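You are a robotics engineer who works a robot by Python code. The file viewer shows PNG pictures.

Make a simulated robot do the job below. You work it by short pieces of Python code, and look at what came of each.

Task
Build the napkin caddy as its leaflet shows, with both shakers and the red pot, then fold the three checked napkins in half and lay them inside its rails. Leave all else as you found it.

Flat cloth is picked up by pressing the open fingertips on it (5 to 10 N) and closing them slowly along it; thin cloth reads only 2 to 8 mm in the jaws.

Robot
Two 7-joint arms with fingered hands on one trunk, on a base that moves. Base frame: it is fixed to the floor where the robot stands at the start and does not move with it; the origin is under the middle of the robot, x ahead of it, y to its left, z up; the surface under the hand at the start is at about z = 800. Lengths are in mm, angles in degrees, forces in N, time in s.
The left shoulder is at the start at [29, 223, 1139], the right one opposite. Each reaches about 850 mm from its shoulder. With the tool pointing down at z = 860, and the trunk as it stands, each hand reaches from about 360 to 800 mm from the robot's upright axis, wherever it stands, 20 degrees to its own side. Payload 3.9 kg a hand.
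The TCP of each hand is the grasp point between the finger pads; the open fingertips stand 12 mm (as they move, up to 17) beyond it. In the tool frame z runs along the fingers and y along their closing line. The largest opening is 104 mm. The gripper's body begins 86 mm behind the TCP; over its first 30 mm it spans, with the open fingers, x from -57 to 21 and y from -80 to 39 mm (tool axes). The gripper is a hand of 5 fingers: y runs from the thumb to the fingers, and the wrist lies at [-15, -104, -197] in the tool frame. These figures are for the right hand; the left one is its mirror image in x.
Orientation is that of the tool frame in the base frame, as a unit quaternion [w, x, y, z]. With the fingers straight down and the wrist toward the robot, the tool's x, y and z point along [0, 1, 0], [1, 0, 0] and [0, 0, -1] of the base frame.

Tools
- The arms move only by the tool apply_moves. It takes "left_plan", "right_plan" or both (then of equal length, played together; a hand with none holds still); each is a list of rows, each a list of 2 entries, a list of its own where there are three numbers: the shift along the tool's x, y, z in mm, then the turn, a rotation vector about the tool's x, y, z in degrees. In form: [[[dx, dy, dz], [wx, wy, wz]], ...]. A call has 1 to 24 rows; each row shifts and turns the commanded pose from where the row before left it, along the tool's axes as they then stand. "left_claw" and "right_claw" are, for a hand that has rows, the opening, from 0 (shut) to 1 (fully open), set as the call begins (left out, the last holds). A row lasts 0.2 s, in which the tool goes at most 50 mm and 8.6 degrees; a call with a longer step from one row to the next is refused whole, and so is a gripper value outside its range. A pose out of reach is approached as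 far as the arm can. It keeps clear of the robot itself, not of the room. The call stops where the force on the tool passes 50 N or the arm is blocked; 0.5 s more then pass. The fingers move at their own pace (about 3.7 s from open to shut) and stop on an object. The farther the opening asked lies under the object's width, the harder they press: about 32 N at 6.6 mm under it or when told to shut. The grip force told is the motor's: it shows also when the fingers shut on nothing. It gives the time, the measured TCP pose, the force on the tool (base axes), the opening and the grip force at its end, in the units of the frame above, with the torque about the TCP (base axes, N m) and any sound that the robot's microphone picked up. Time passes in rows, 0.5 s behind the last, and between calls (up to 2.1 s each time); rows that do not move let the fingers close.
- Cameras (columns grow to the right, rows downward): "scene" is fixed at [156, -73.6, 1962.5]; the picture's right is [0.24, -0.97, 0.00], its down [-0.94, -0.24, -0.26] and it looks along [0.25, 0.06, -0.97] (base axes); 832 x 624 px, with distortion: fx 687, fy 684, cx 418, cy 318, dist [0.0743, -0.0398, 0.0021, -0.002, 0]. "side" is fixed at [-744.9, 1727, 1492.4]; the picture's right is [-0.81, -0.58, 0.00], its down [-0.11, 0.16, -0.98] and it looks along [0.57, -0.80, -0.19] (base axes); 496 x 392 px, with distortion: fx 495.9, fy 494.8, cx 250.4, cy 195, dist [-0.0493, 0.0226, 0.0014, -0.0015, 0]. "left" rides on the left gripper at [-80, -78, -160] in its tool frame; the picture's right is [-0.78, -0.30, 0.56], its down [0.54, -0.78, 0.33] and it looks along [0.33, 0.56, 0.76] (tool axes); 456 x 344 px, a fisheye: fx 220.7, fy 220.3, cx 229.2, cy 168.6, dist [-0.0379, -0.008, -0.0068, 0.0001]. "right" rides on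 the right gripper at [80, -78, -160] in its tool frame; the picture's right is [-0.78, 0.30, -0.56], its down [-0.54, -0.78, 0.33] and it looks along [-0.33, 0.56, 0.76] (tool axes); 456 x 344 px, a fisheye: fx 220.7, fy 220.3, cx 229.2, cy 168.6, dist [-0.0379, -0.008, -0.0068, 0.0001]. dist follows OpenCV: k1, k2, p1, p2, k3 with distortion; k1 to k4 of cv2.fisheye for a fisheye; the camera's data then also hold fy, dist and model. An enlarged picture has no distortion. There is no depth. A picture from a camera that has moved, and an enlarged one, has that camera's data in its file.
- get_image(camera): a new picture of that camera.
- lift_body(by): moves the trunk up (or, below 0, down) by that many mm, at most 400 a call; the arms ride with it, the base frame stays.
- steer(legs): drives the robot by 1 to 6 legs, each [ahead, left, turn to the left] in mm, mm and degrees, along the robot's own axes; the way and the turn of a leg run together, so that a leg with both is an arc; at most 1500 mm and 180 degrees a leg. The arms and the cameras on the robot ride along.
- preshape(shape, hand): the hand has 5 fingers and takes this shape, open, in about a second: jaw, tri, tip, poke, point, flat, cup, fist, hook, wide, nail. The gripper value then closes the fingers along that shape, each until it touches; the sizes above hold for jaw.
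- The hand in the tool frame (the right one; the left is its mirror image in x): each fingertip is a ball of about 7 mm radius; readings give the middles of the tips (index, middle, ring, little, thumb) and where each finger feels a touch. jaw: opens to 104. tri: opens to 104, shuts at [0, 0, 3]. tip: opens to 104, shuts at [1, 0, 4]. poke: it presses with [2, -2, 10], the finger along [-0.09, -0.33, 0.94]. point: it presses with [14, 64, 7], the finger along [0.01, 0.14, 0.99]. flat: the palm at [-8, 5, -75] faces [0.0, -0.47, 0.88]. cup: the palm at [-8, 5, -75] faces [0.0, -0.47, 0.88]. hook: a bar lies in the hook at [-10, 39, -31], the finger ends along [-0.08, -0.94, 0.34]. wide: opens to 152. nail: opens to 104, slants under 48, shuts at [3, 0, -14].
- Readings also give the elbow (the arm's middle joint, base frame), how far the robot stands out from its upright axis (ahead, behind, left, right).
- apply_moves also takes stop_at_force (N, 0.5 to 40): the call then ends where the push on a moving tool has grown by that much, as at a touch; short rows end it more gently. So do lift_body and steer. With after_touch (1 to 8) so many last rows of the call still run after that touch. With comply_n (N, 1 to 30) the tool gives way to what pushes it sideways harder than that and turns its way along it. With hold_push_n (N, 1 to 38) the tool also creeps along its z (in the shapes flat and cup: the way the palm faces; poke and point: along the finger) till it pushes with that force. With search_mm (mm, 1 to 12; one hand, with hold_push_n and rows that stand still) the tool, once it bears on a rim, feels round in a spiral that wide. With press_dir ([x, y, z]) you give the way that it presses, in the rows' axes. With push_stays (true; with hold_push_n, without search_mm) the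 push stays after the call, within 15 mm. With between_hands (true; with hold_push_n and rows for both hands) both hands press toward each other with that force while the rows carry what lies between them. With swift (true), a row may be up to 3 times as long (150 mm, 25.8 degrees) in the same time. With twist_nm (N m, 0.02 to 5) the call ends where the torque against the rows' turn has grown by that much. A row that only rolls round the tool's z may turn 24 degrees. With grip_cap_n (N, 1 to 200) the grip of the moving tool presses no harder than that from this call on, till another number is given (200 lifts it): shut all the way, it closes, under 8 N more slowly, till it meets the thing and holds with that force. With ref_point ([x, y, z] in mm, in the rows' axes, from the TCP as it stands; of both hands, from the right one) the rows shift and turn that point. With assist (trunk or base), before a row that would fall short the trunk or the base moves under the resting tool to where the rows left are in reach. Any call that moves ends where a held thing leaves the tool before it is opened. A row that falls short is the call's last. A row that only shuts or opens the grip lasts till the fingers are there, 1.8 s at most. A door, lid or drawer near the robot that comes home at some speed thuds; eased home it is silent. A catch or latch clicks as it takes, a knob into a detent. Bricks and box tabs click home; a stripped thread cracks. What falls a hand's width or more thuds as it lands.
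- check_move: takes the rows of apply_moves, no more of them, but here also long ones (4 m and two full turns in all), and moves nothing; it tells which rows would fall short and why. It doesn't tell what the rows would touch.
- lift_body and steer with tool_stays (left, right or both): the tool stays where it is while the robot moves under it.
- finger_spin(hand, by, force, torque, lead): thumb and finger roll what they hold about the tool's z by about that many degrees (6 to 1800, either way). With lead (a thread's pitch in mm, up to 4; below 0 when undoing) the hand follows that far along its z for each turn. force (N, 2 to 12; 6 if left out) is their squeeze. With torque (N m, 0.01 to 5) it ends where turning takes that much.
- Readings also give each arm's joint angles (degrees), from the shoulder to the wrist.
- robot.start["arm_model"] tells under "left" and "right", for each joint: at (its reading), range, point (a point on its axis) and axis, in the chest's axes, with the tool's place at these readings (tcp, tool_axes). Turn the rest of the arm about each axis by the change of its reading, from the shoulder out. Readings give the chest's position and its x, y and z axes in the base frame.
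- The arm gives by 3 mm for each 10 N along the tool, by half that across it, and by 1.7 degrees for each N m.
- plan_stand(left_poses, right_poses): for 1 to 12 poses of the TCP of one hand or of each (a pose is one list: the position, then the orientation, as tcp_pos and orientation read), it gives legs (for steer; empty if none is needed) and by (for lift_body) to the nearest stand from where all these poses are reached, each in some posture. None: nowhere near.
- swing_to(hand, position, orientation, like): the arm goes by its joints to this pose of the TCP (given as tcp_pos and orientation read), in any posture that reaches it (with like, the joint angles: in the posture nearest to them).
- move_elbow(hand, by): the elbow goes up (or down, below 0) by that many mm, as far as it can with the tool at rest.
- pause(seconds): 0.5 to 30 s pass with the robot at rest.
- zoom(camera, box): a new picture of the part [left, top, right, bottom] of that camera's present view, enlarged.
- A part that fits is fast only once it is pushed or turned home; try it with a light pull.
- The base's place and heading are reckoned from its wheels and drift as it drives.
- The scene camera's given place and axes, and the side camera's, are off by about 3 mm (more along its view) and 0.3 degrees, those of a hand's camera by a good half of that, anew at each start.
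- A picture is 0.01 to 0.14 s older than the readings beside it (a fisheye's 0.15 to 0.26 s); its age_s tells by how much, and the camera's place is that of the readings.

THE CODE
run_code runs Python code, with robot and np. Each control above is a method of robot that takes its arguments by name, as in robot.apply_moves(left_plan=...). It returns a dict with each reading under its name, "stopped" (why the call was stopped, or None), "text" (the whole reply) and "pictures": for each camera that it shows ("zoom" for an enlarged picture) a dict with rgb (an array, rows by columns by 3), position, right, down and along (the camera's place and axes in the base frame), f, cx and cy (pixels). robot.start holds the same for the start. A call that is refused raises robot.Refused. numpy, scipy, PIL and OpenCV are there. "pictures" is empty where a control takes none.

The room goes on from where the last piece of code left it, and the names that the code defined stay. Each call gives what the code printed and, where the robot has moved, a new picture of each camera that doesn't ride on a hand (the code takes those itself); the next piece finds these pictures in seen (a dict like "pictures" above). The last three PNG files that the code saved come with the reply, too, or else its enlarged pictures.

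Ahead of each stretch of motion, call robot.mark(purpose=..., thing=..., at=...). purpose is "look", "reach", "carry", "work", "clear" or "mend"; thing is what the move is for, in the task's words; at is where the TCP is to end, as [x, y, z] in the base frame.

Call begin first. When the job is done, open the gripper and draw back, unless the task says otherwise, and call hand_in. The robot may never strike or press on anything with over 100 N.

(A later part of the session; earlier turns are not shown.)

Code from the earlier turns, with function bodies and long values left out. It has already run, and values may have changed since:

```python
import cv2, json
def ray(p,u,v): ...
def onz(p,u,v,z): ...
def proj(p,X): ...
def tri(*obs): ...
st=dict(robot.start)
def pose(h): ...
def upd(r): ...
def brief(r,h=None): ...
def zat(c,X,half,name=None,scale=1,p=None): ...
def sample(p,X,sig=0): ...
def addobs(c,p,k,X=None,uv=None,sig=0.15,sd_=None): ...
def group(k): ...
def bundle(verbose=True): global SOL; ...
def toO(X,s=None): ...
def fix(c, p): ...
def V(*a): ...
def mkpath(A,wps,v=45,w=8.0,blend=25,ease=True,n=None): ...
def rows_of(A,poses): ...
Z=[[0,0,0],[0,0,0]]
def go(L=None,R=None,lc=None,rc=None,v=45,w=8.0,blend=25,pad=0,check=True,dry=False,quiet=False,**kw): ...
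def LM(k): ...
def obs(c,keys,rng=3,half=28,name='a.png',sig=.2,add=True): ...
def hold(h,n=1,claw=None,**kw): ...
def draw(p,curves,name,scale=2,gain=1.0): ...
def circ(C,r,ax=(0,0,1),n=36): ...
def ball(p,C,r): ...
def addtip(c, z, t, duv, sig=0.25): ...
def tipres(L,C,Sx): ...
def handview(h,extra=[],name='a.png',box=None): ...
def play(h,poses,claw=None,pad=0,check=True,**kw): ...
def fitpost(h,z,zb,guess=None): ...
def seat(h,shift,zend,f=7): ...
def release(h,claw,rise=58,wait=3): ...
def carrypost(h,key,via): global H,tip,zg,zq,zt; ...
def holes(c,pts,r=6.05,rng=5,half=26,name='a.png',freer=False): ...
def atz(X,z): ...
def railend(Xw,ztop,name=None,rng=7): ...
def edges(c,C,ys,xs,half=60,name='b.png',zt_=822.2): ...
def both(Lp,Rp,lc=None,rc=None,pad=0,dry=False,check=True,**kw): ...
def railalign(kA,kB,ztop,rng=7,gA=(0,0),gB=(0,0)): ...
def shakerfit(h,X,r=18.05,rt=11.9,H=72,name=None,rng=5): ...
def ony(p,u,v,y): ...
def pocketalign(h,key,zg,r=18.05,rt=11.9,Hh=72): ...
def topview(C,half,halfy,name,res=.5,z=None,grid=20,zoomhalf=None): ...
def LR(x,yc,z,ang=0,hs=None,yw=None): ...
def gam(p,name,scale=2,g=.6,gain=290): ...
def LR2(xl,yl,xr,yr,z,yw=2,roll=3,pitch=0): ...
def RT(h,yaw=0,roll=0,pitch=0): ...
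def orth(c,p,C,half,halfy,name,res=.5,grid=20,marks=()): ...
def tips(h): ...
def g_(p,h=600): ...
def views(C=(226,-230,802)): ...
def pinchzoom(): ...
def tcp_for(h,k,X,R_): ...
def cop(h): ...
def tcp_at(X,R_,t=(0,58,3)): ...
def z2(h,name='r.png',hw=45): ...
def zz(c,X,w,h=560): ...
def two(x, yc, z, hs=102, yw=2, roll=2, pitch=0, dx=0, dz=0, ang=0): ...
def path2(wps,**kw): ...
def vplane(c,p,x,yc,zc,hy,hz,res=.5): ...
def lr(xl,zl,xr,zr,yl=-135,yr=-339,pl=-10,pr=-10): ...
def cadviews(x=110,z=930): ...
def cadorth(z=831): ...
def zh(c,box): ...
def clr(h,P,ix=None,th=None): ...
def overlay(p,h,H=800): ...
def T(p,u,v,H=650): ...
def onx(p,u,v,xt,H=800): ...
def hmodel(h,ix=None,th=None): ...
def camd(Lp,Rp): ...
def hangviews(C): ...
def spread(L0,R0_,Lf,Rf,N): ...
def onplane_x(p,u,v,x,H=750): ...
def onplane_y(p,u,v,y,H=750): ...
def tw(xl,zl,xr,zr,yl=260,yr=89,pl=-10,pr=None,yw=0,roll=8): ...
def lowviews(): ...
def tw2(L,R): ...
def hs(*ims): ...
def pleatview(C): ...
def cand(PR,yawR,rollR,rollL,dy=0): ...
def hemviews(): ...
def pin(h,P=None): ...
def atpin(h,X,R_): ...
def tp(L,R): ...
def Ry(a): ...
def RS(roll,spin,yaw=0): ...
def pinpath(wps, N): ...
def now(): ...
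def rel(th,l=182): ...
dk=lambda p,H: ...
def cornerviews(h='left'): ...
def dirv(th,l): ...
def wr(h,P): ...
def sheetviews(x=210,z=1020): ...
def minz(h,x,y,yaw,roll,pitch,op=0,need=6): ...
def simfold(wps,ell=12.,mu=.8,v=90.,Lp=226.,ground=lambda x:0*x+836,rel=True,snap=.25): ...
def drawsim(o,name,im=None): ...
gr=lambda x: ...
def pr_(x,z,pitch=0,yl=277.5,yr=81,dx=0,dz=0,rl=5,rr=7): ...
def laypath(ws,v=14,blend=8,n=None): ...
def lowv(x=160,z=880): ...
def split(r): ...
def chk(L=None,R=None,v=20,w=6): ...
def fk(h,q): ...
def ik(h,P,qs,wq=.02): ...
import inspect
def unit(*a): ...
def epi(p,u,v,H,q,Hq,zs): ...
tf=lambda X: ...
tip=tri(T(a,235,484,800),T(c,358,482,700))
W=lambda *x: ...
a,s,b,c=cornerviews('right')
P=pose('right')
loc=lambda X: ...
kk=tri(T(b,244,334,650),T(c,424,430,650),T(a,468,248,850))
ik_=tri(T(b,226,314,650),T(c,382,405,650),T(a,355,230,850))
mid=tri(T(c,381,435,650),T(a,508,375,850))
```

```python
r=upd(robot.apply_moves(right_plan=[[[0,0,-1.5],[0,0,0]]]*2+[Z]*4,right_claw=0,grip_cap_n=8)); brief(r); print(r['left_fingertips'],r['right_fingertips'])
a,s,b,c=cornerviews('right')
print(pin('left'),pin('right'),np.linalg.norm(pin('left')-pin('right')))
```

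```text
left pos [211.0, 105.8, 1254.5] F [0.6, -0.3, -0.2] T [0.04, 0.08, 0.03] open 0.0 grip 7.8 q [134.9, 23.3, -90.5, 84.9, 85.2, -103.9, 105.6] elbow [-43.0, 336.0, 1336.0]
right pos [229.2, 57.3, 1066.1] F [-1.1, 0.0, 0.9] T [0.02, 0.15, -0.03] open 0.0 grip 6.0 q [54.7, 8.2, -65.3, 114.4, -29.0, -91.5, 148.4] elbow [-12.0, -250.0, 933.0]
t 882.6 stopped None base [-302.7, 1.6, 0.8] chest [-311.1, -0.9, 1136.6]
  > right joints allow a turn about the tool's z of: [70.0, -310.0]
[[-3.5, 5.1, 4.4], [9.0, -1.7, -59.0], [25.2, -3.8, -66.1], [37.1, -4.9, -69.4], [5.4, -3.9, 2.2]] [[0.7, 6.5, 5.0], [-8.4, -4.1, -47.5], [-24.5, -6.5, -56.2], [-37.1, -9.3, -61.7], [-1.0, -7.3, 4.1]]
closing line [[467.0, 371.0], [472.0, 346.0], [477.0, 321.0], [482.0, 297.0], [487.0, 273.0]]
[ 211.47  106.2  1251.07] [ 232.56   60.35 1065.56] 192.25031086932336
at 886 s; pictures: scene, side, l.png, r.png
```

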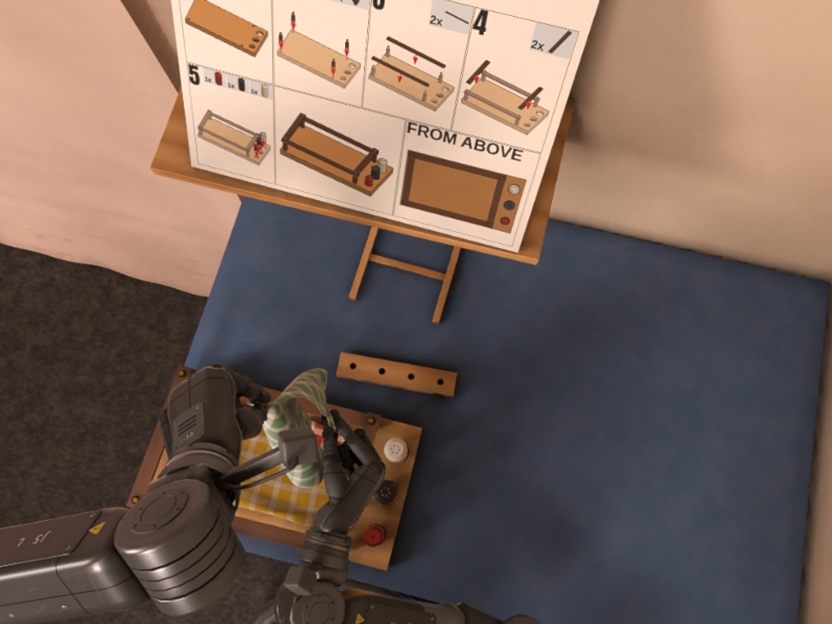

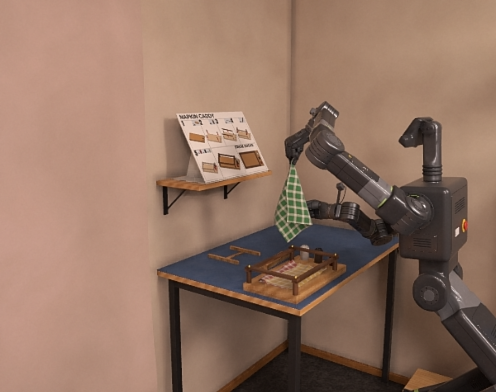

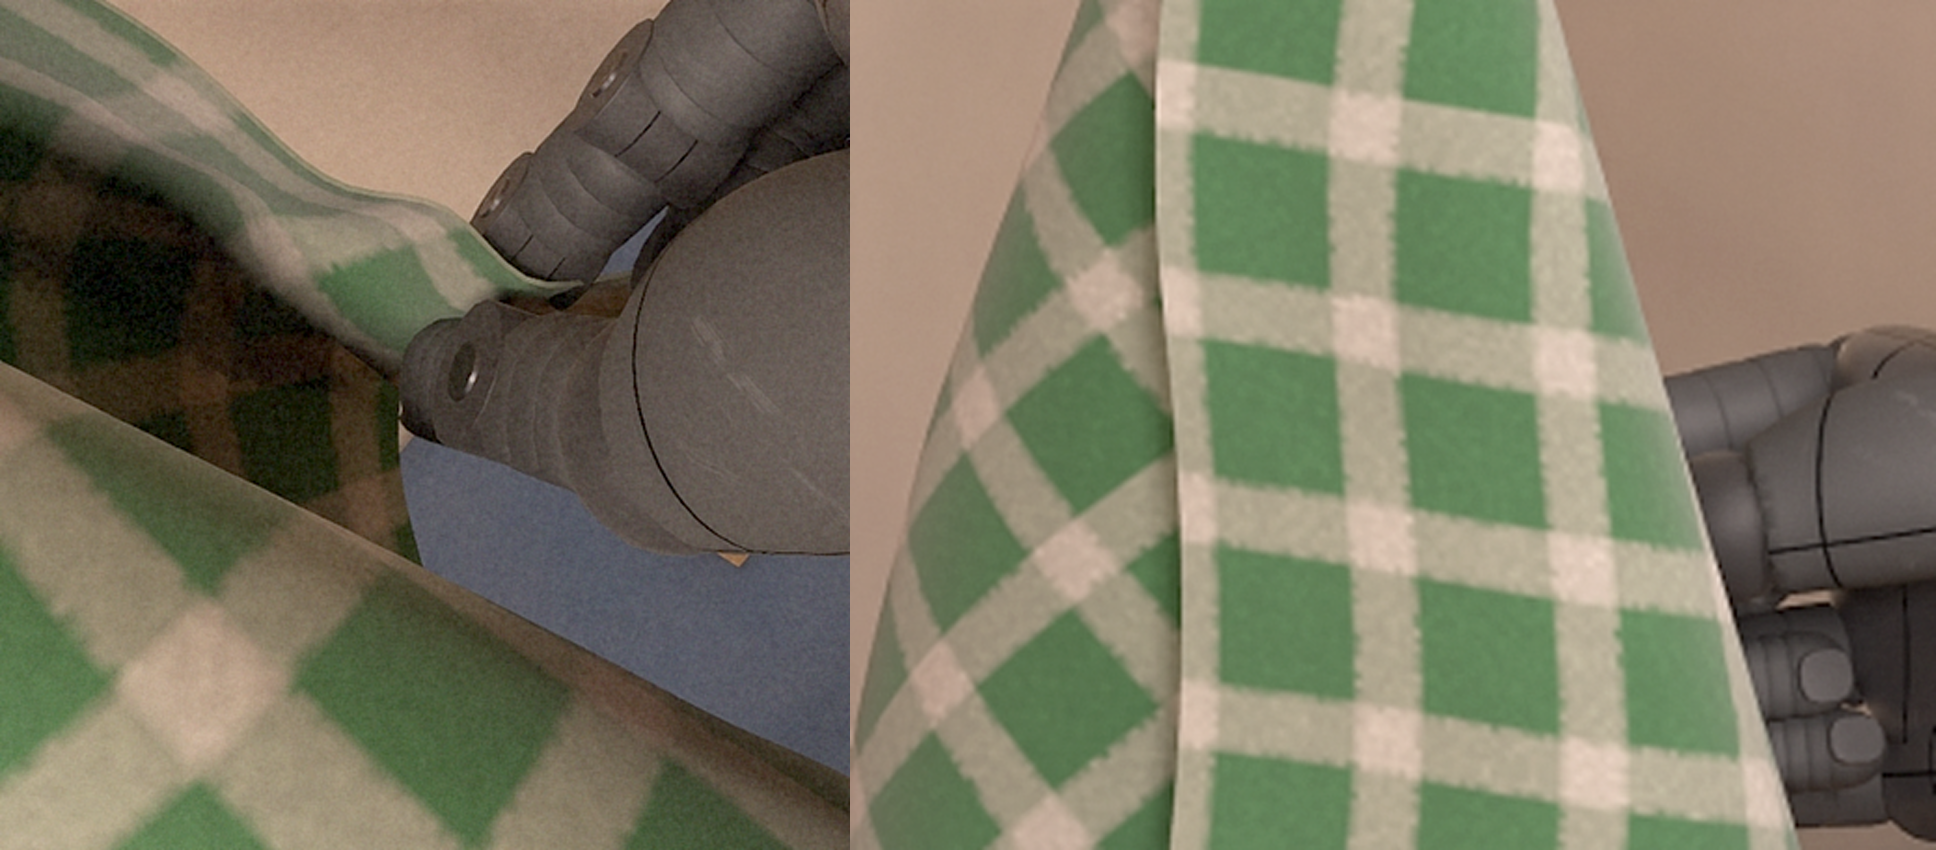

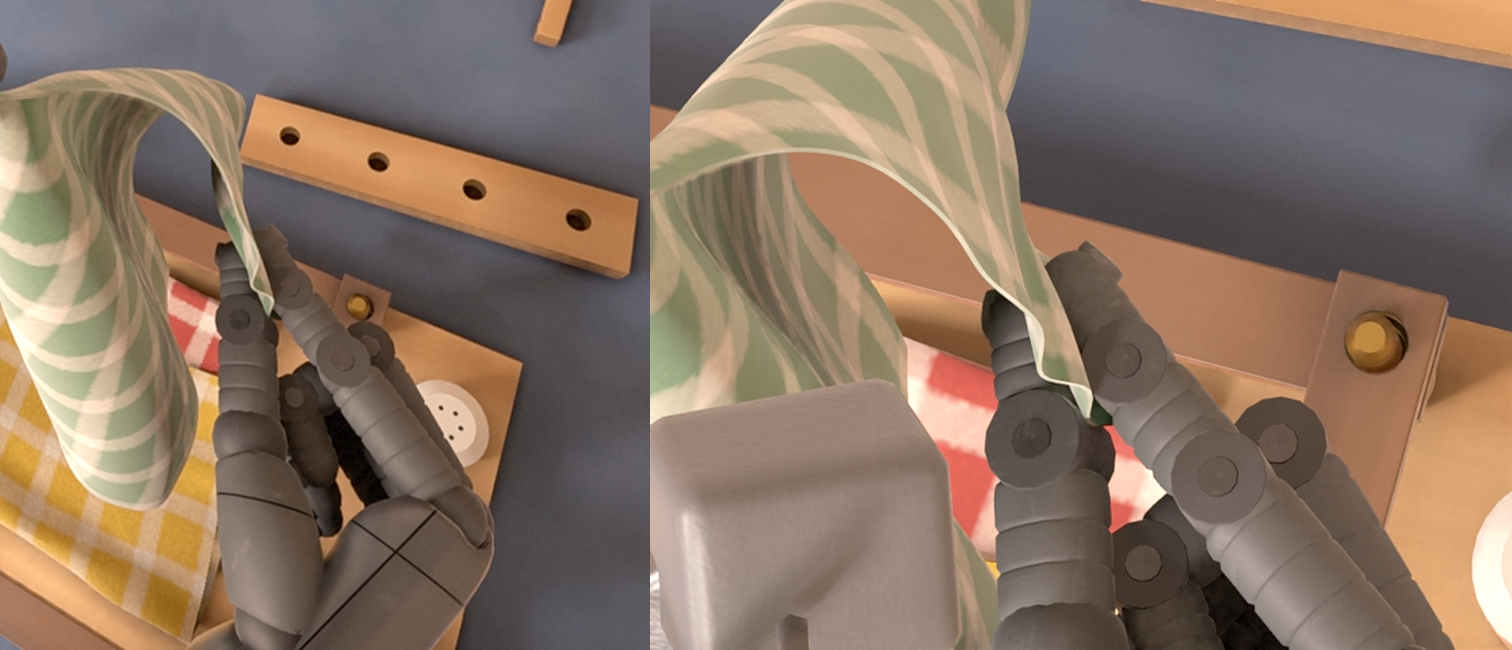

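```python
w0=now()
L1=V(215,150,1248);L2=V(222,222,1215)
w1=((L1,RT('left',20,15,0)),(L1+192*unit(.05,-.62,-.78),RT('right',-15,76,0)))
w2=((L2,RT('left',0,10,0)),(L2+193*unit(0,-.93,-.36),RT('right',0,40,0)))
w3=((V(227,276.5,1150),RT('left',-3,6,0)),(V(227,82.5,1150),RT('right',3,9,0)))
A,B=pinpath([w0,w1,w2,w3],22)
q=np.array(st['right_joint angles'])
for P,Q in zip(A,B):
    q,e=ik('right',Q,q)
    print(pin('left',P).round(0),pin('right',Q).round(0),round(np.linalg.norm(pin('left',P)-pin('right',Q)),1),camd(P,Q),round(np.linalg.norm(wr('left',P)-wr('right',Q))),fk('right',q)[2][3].round(0))
both(A,B,dry=True)
```

```text
[ 212.  109. 1252.] [ 232.   58. 1067.] 192.2 291.0 383 [ -12. -261.  935.]
[ 212.  114. 1252.] [ 231.   53. 1071.] 192.2 285.0 386 [ -12. -284.  941.]
[ 212.  120. 1253.] [ 229.   48. 1075.] 192.2 281.0 390 [ -12. -306.  949.]
[ 213.  126. 1253.] [ 228.   44. 1080.] 192.1 277.0 397 [ -13. -328.  959.]
[ 213.  132. 1252.] [ 227.   40. 1084.] 192.1 275.0 405 [ -15. -349.  971.]
[ 214.  138. 1251.] [ 226.   37. 1089.] 192.1 274.0 415 [ -16. -368.  984.]
[ 214.  144. 1250.] [ 225.   34. 1093.] 192.0 275.0 425 [ -18. -385. 1000.]
[ 215.  150. 1248.] [ 225.   31. 1098.] 192.0 277.0 436 [ -20. -399. 1016.]
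[ 216.  157. 1246.] [ 224.   29. 1103.] 192.1 264.0 431 [ -14. -404. 1039.]
[ 217.  166. 1242.] [ 223.   28. 1109.] 192.3 252.0 426 [  -7. -405. 1060.]
[ 218.  176. 1238.] [ 223.   28. 1115.] 192.4 239.0 420 [  -1. -403. 1080.]
[ 219.  187. 1234.] [ 222.   30. 1122.] 192.5 227.0 414 [   6. -397. 1099.]
[ 220.  197. 1229.] [ 222.   32. 1129.] 192.7 215.0 408 [  13. -388. 1117.]
[ 221.  208. 1223.] [ 222.   36. 1136.] 192.8 203.0 401 [  20. -377. 1134.]
[ 222.  218. 1218.] [ 222.   40. 1143.] 192.9 191.0 393 [  26. -364. 1150.]
[ 222.  226. 1212.] [ 222.   44. 1148.] 193.1 177.0 380 [  32. -349. 1167.]
[ 223.  235. 1204.] [ 223.   50. 1151.] 193.3 160.0 364 [  36. -332. 1183.]
[ 224.  245. 1194.] [ 224.   56. 1153.] 193.4 143.0 348 [  39. -314. 1198.]
[ 224.  254. 1183.] [ 224.   62. 1153.] 193.6 126.0 330 [  41. -295. 1212.]
[ 225.  263. 1170.] [ 225.   70. 1152.] 193.8 110.0 313 [  42. -274. 1224.]
[ 226.  272. 1157.] [ 226.   78. 1151.] 193.9 94.0 295 [  41. -251. 1235.]
[ 227.  276. 1150.] [ 227.   82. 1150.] 194.0 86.0 286 [  41. -240. 1240.]
CHECK 22 every row is in reach
left fingertips at the last pose, as now bent (base frame): [[231.0, 272.0, 1148.0], [225.0, 290.0, 1211.0], [224.0, 308.0, 1216.0], [224.0, 320.0, 1219.0], [223.0, 281.0, 1150.0]]
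right fingertips at the last pose, as now bent (base frame): [[231.0, 87.0, 1151.0], [225.0, 65.0, 1211.0], [225.0, 48.0, 1215.0], [225.0, 35.0, 1218.0], [222.0, 80.0, 1150.0]]
at 887 s; pictures: scene, side
```

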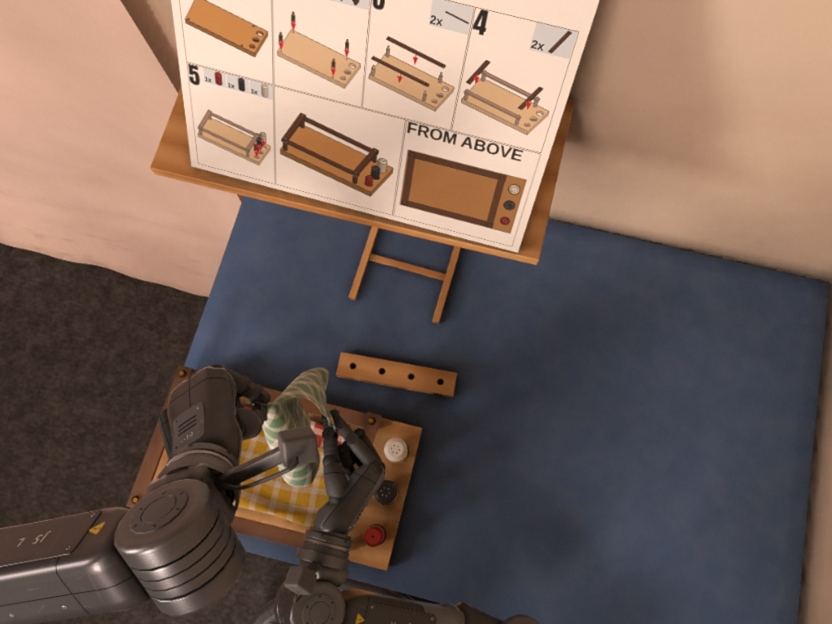

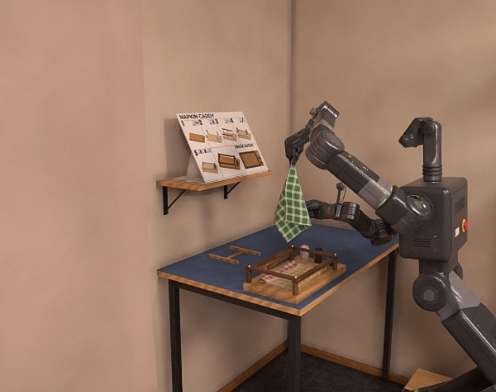

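```python
w1=((L1,RT('left',20,15,0)),(L1+189*unit(.05,-.62,-.78),RT('right',-15,76,0)))
w2=((L2,RT('left',0,10,0)),(L2+188*unit(0,-.93,-.36),RT('right',0,40,0)))
A,B=pinpath([w0,w1,w2,w3],22)
robot.mark(purpose='carry',thing='green napkin: spread it over the caddy',at=B[-1][0].round(0).tolist())
r=both(A,B,pad=2)
print(pin('left'),pin('right'),np.linalg.norm(pin('left')-pin('right')))
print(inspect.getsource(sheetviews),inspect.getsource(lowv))
out=sheetviews(227,1150)
```

```text
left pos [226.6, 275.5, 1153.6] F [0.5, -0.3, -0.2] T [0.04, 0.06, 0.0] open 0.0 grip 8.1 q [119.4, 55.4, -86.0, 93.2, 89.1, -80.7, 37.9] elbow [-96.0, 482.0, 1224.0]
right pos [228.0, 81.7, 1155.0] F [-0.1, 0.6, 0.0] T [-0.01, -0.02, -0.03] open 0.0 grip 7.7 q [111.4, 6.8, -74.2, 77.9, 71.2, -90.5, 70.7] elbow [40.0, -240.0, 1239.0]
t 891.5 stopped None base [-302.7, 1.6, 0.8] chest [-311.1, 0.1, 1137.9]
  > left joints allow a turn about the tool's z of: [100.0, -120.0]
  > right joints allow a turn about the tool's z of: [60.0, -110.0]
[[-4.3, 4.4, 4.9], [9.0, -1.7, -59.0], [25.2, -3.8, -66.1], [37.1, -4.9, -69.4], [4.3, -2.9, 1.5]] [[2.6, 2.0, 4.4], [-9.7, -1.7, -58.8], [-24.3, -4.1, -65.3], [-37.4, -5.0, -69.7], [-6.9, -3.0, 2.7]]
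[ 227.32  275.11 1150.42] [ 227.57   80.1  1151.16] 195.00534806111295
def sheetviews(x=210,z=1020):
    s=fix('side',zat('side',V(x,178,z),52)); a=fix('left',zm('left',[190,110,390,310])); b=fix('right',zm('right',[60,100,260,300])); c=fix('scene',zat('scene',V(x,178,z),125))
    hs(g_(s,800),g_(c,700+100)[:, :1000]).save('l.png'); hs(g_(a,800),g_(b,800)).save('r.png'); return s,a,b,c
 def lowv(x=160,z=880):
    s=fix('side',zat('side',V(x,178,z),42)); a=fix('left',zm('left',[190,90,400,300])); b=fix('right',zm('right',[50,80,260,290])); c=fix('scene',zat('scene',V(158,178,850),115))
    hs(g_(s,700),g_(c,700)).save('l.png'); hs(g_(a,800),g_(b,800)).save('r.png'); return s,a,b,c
at 893 s; pictures: scene, side, r.png
```

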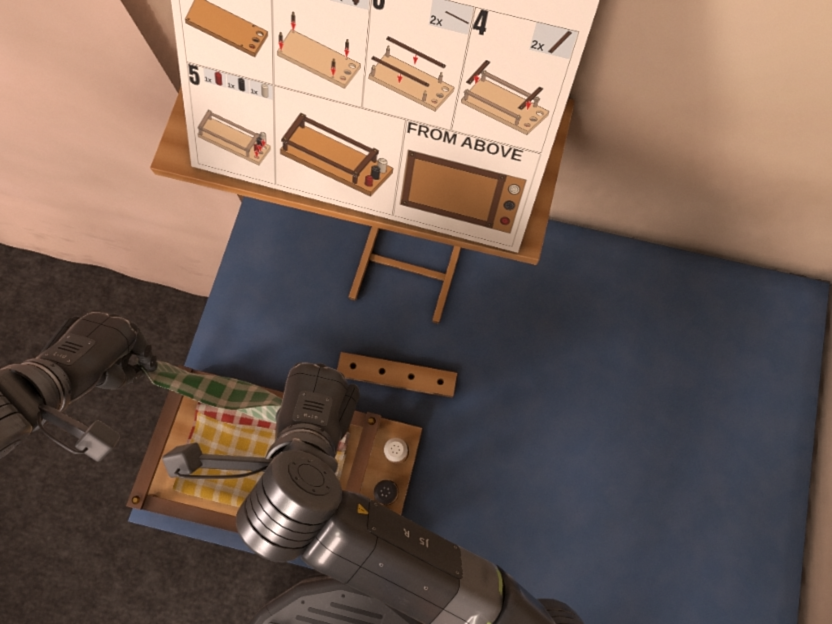

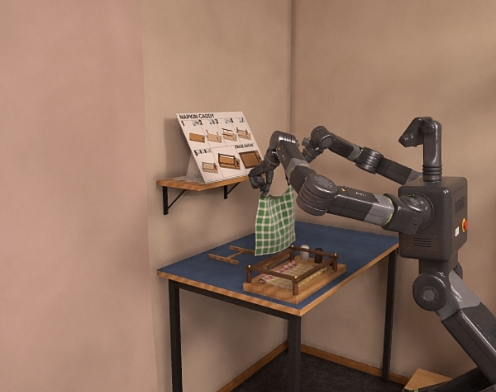

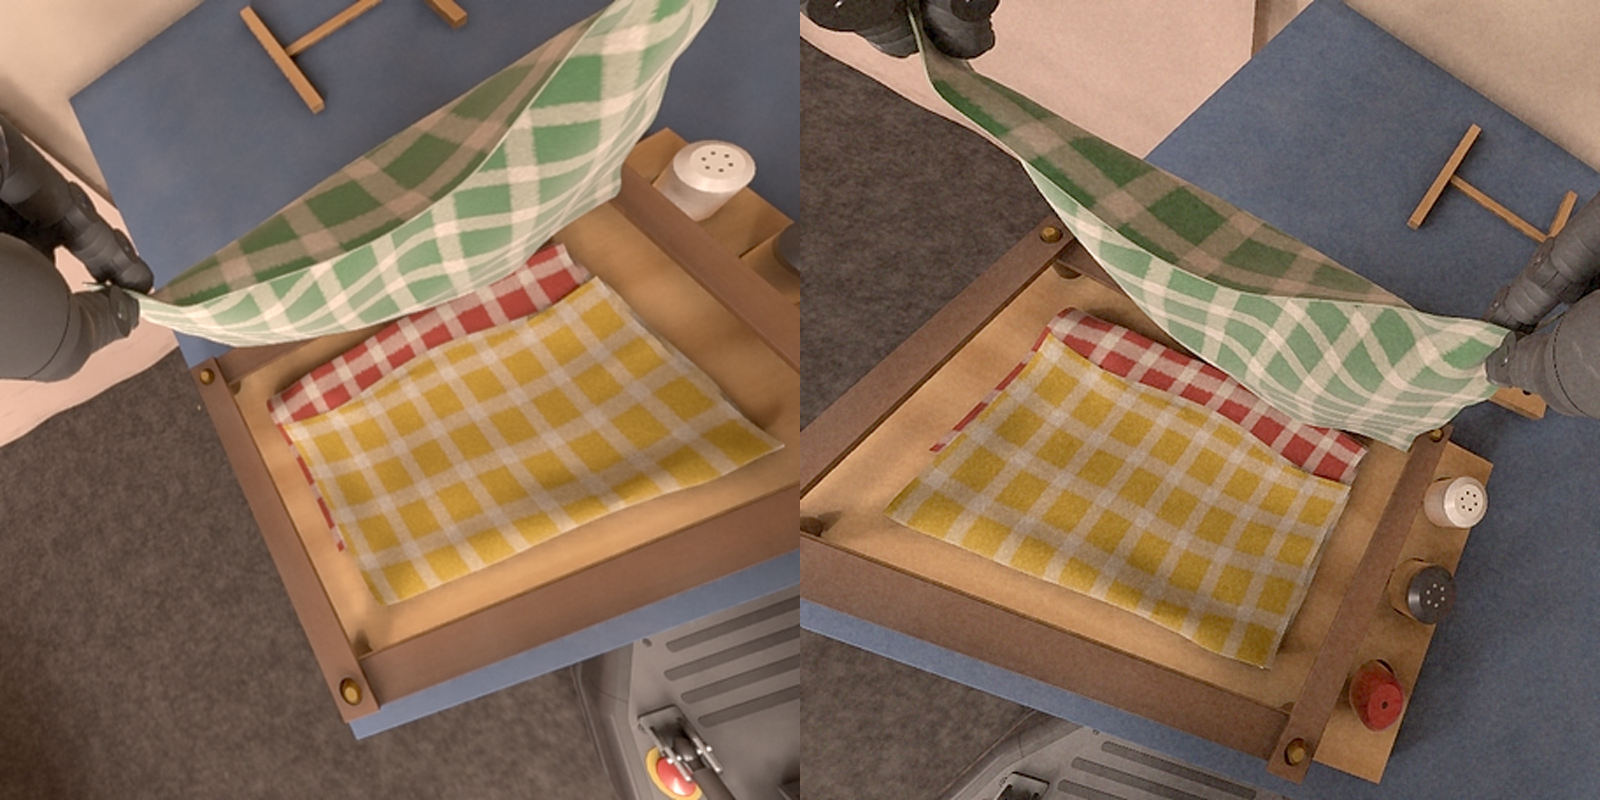

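```python
s,a,b,c=out
hs(g_(s,700),g_(c,700)).save('c.png')
a2=fix('left',zat('left',pin('left'),30)); b2=fix('right',zat('right',pin('right'),30))
a3=fix('left',zat('left',pin('right'),30)); b3=fix('right',zat('right',pin('left'),30))
hs(g_(a2,450),g_(b3,450),g_(b2,450),g_(a3,450)).save('d.png')
print(s['rgb'].shape)
```

```text
(388, 496, 3)
at 893 s; pictures: c.png, d.png
```

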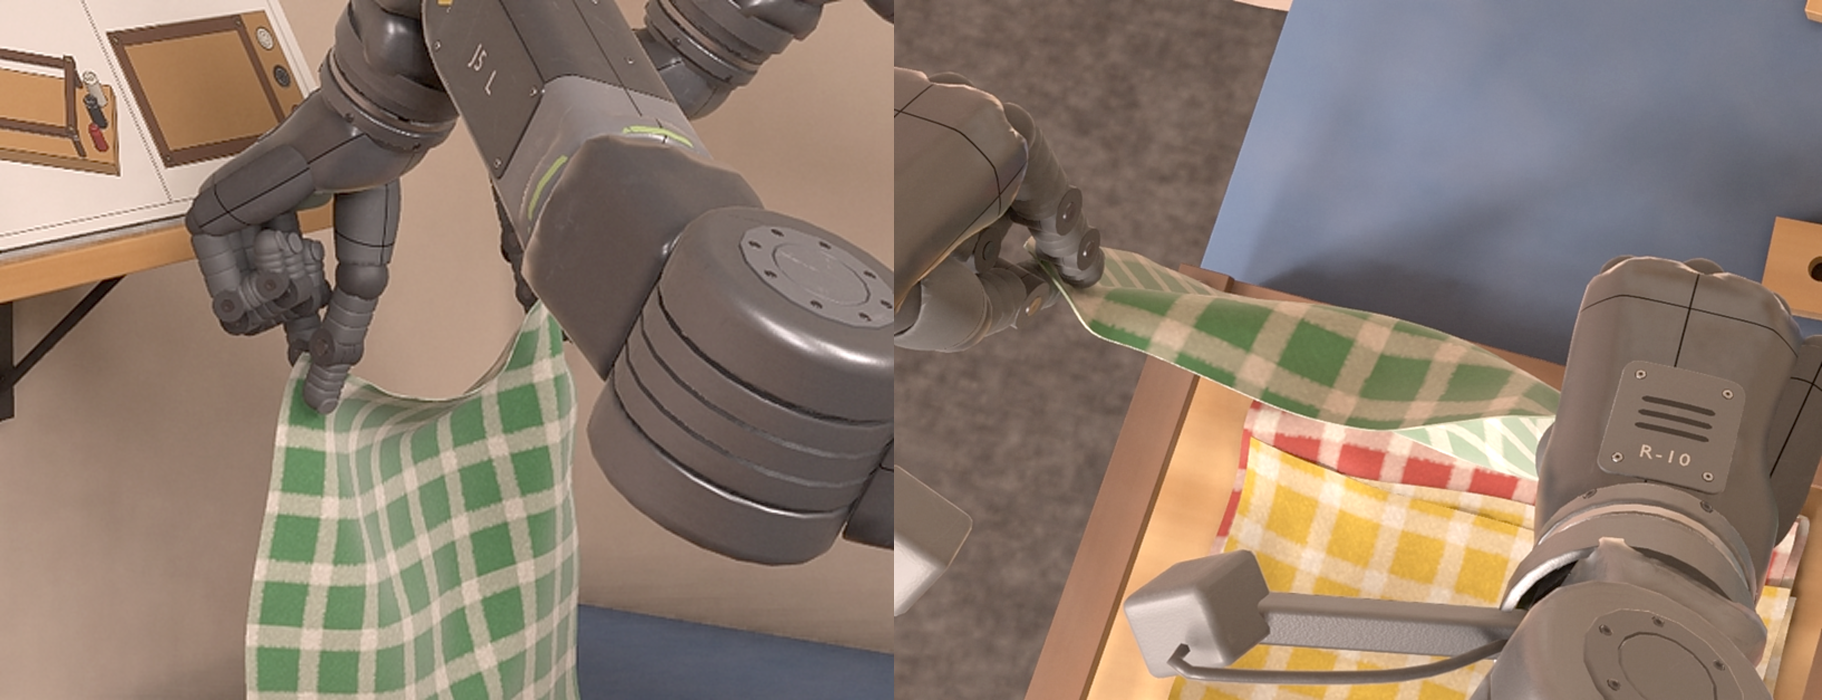

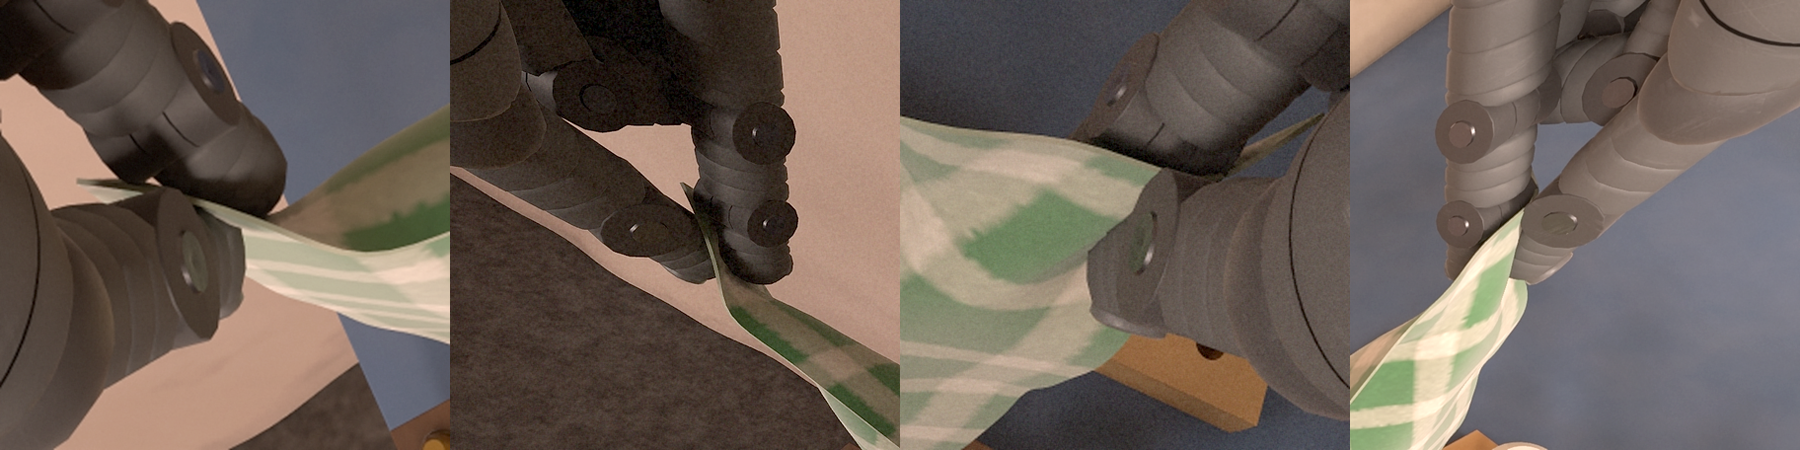

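```python
s=fix('side',zat('side',V(227,178,1010),50))
im=g_(s,850).copy()
for X in [(227,303,924),(227,55,924)]:
    u,v=proj(s,X)[0]*850/388; cv2.circle(im,(int(u),int(v)),5,(255,0,0),1)
a=fix('left',zat('left',V(227,178,960),70))
hs(im,g_(a,850)[:,:800]).save('c.png')
b=fix('right',zat('right',V(227,178,960),70)); c=fix('scene',zat('scene',V(227,230,1030),85))
hs(g_(b,750),g_(c,750)).save('d.png')
```

```text
at 893 s; pictures: c.png, d.png
```

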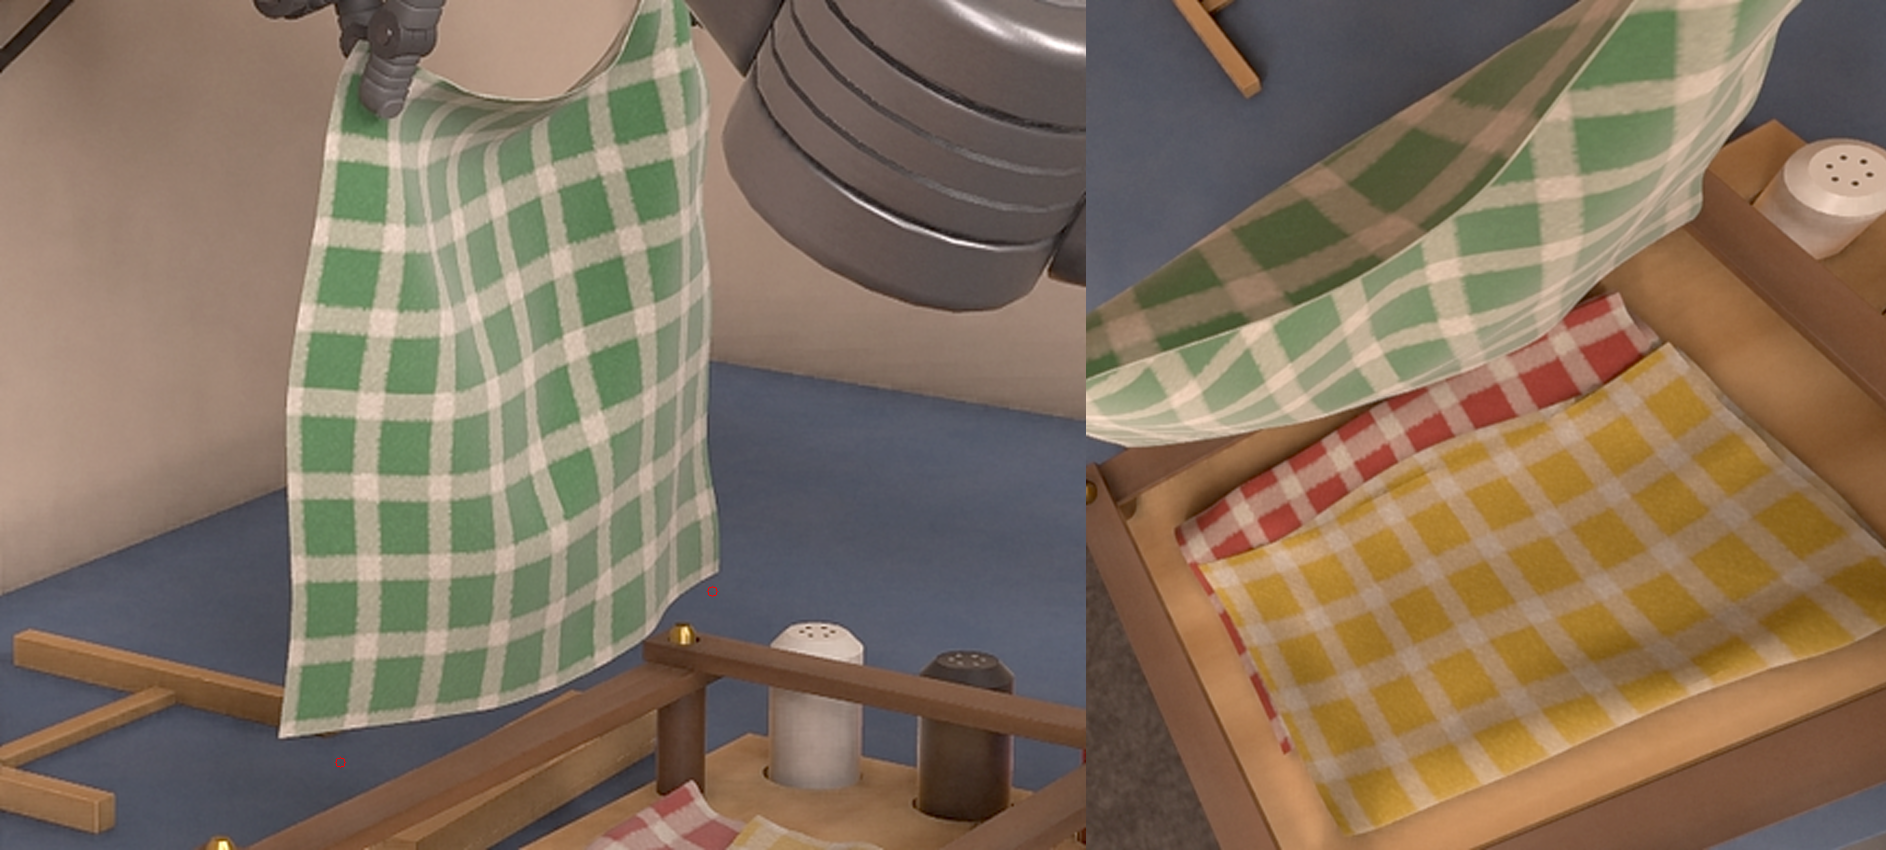

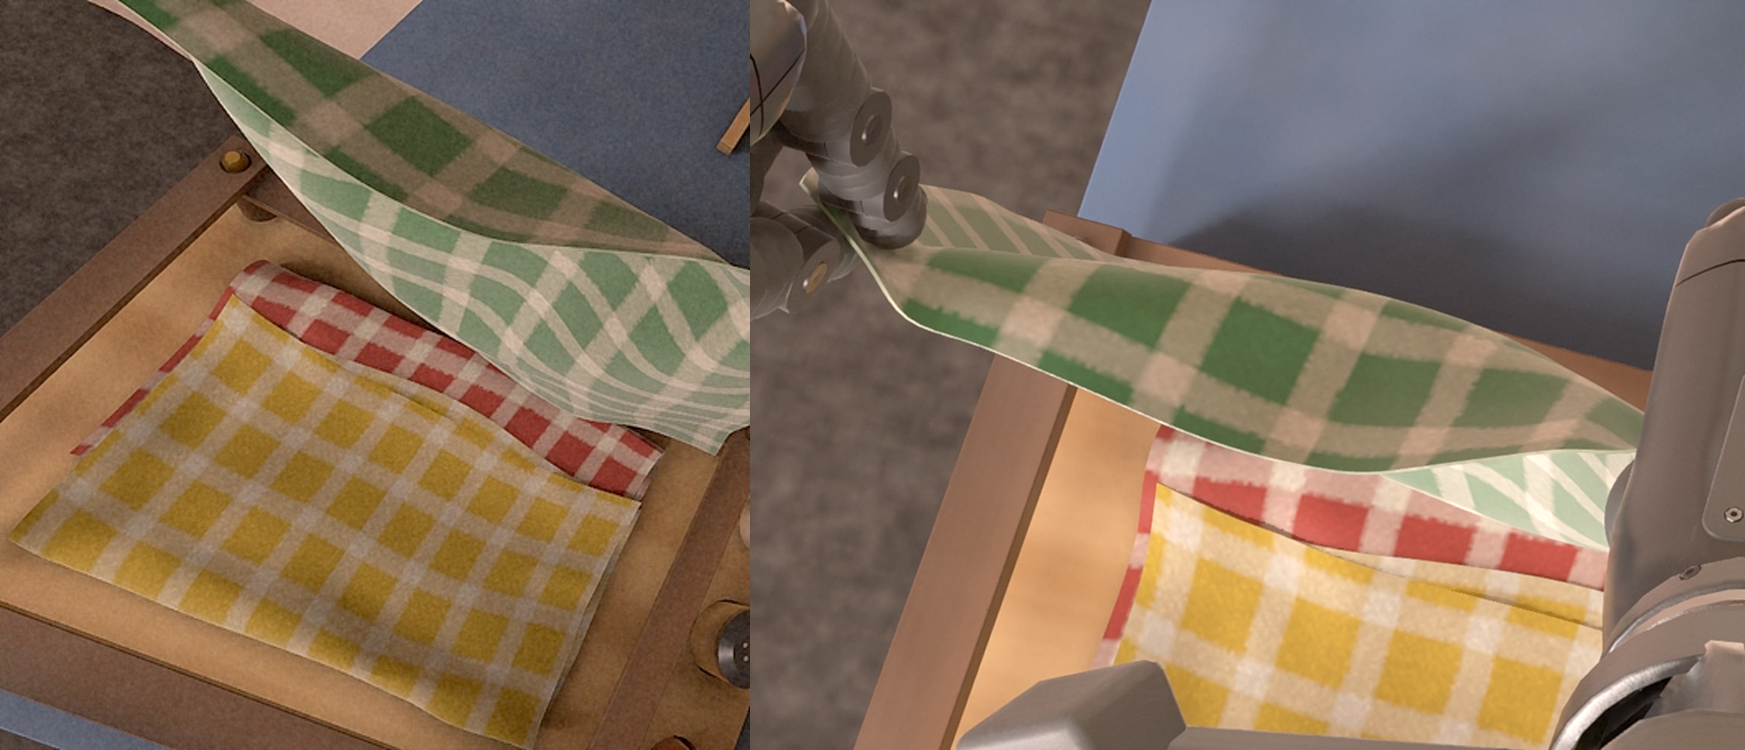

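```python
print('BR',tri(T(s,718,571,850),T(b,718,455,750),T(a,612,215,850)))
o,d=ray(*T(s,279,738,850))
for y in (285,295,305): print((o+d*(y-o[1])/d[1]).round(0))
YL,YR=278.5,77.5
A,B=laypath([pr_(210,1125,yl=YL,yr=YR,dx=-6),pr_(207,1087,yl=YL,yr=YR,dx=-6)],v=12)
robot.mark(purpose='carry',thing='green napkin: lower its hem inside the rails',at=B[-1][0].round(0).tolist())
r=both(A,B,pad=4)
print(pin('left'),pin('right'),np.linalg.norm(pin('left')-pin('right')))
s=fix('side',zat('side',V(215,178,950),50)); a=fix('left',zat('left',V(207,178,900),70)); b=fix('right',zat('right',V(207,178,900),70)); c=fix('scene',zat('scene',V(207,230,960),85))
hs(g_(s,800),g_(a,800)).save('c.png'); hs(g_(b,750),g_(c,750)).save('d.png')
```

```text
BR (array([226.7,  46.7, 929.9]), [2.5, 1.2, 1.4])
[265. 285. 921.]
[258. 295. 925.]
[251. 305. 928.]
rows 7 clear 191.3 camd 83.0 dist [196. 198. 200. 201.] 201.1
left pos [203.5, 279.4, 1089.8] F [0.6, -0.4, -0.1] T [0.05, 0.08, 0.01] open 0.0 grip 8.2 q [115.6, 62.3, -89.4, 105.4, 84.0, -75.1, 43.0] elbow [-121.0, 504.0, 1197.0]
right pos [210.5, 79.9, 1090.5] F [-0.1, 0.6, 0.0] T [-0.01, -0.01, -0.02] open 0.0 grip 7.2 q [107.0, 9.2, -78.8, 88.1, 67.6, -89.0, 77.8] elbow [47.0, -254.0, 1212.0]
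t 895.5 stopped None base [-302.7, 1.6, 0.8] chest [-311.0, 0.4, 1137.0]
  > left joints allow a turn about the tool's z of: [120.0, -140.0]
  > right joints allow a turn about the tool's z of: [80.0, -130.0]
[[-4.3, 4.4, 4.9], [9.0, -1.7, -59.0], [25.2, -3.8, -66.1], [37.1, -4.9, -69.4], [4.3, -2.9, 1.5]] [[2.6, 2.0, 4.4], [-9.7, -1.7, -58.8], [-24.3, -4.1, -65.3], [-37.4, -5.0, -69.7], [-6.9, -3.0, 2.7]]
[ 204.25  279.08 1086.61] [ 210.08   78.17 1086.72] 200.99974315758473
at 896 s; pictures: scene, side, c.png, d.png
```

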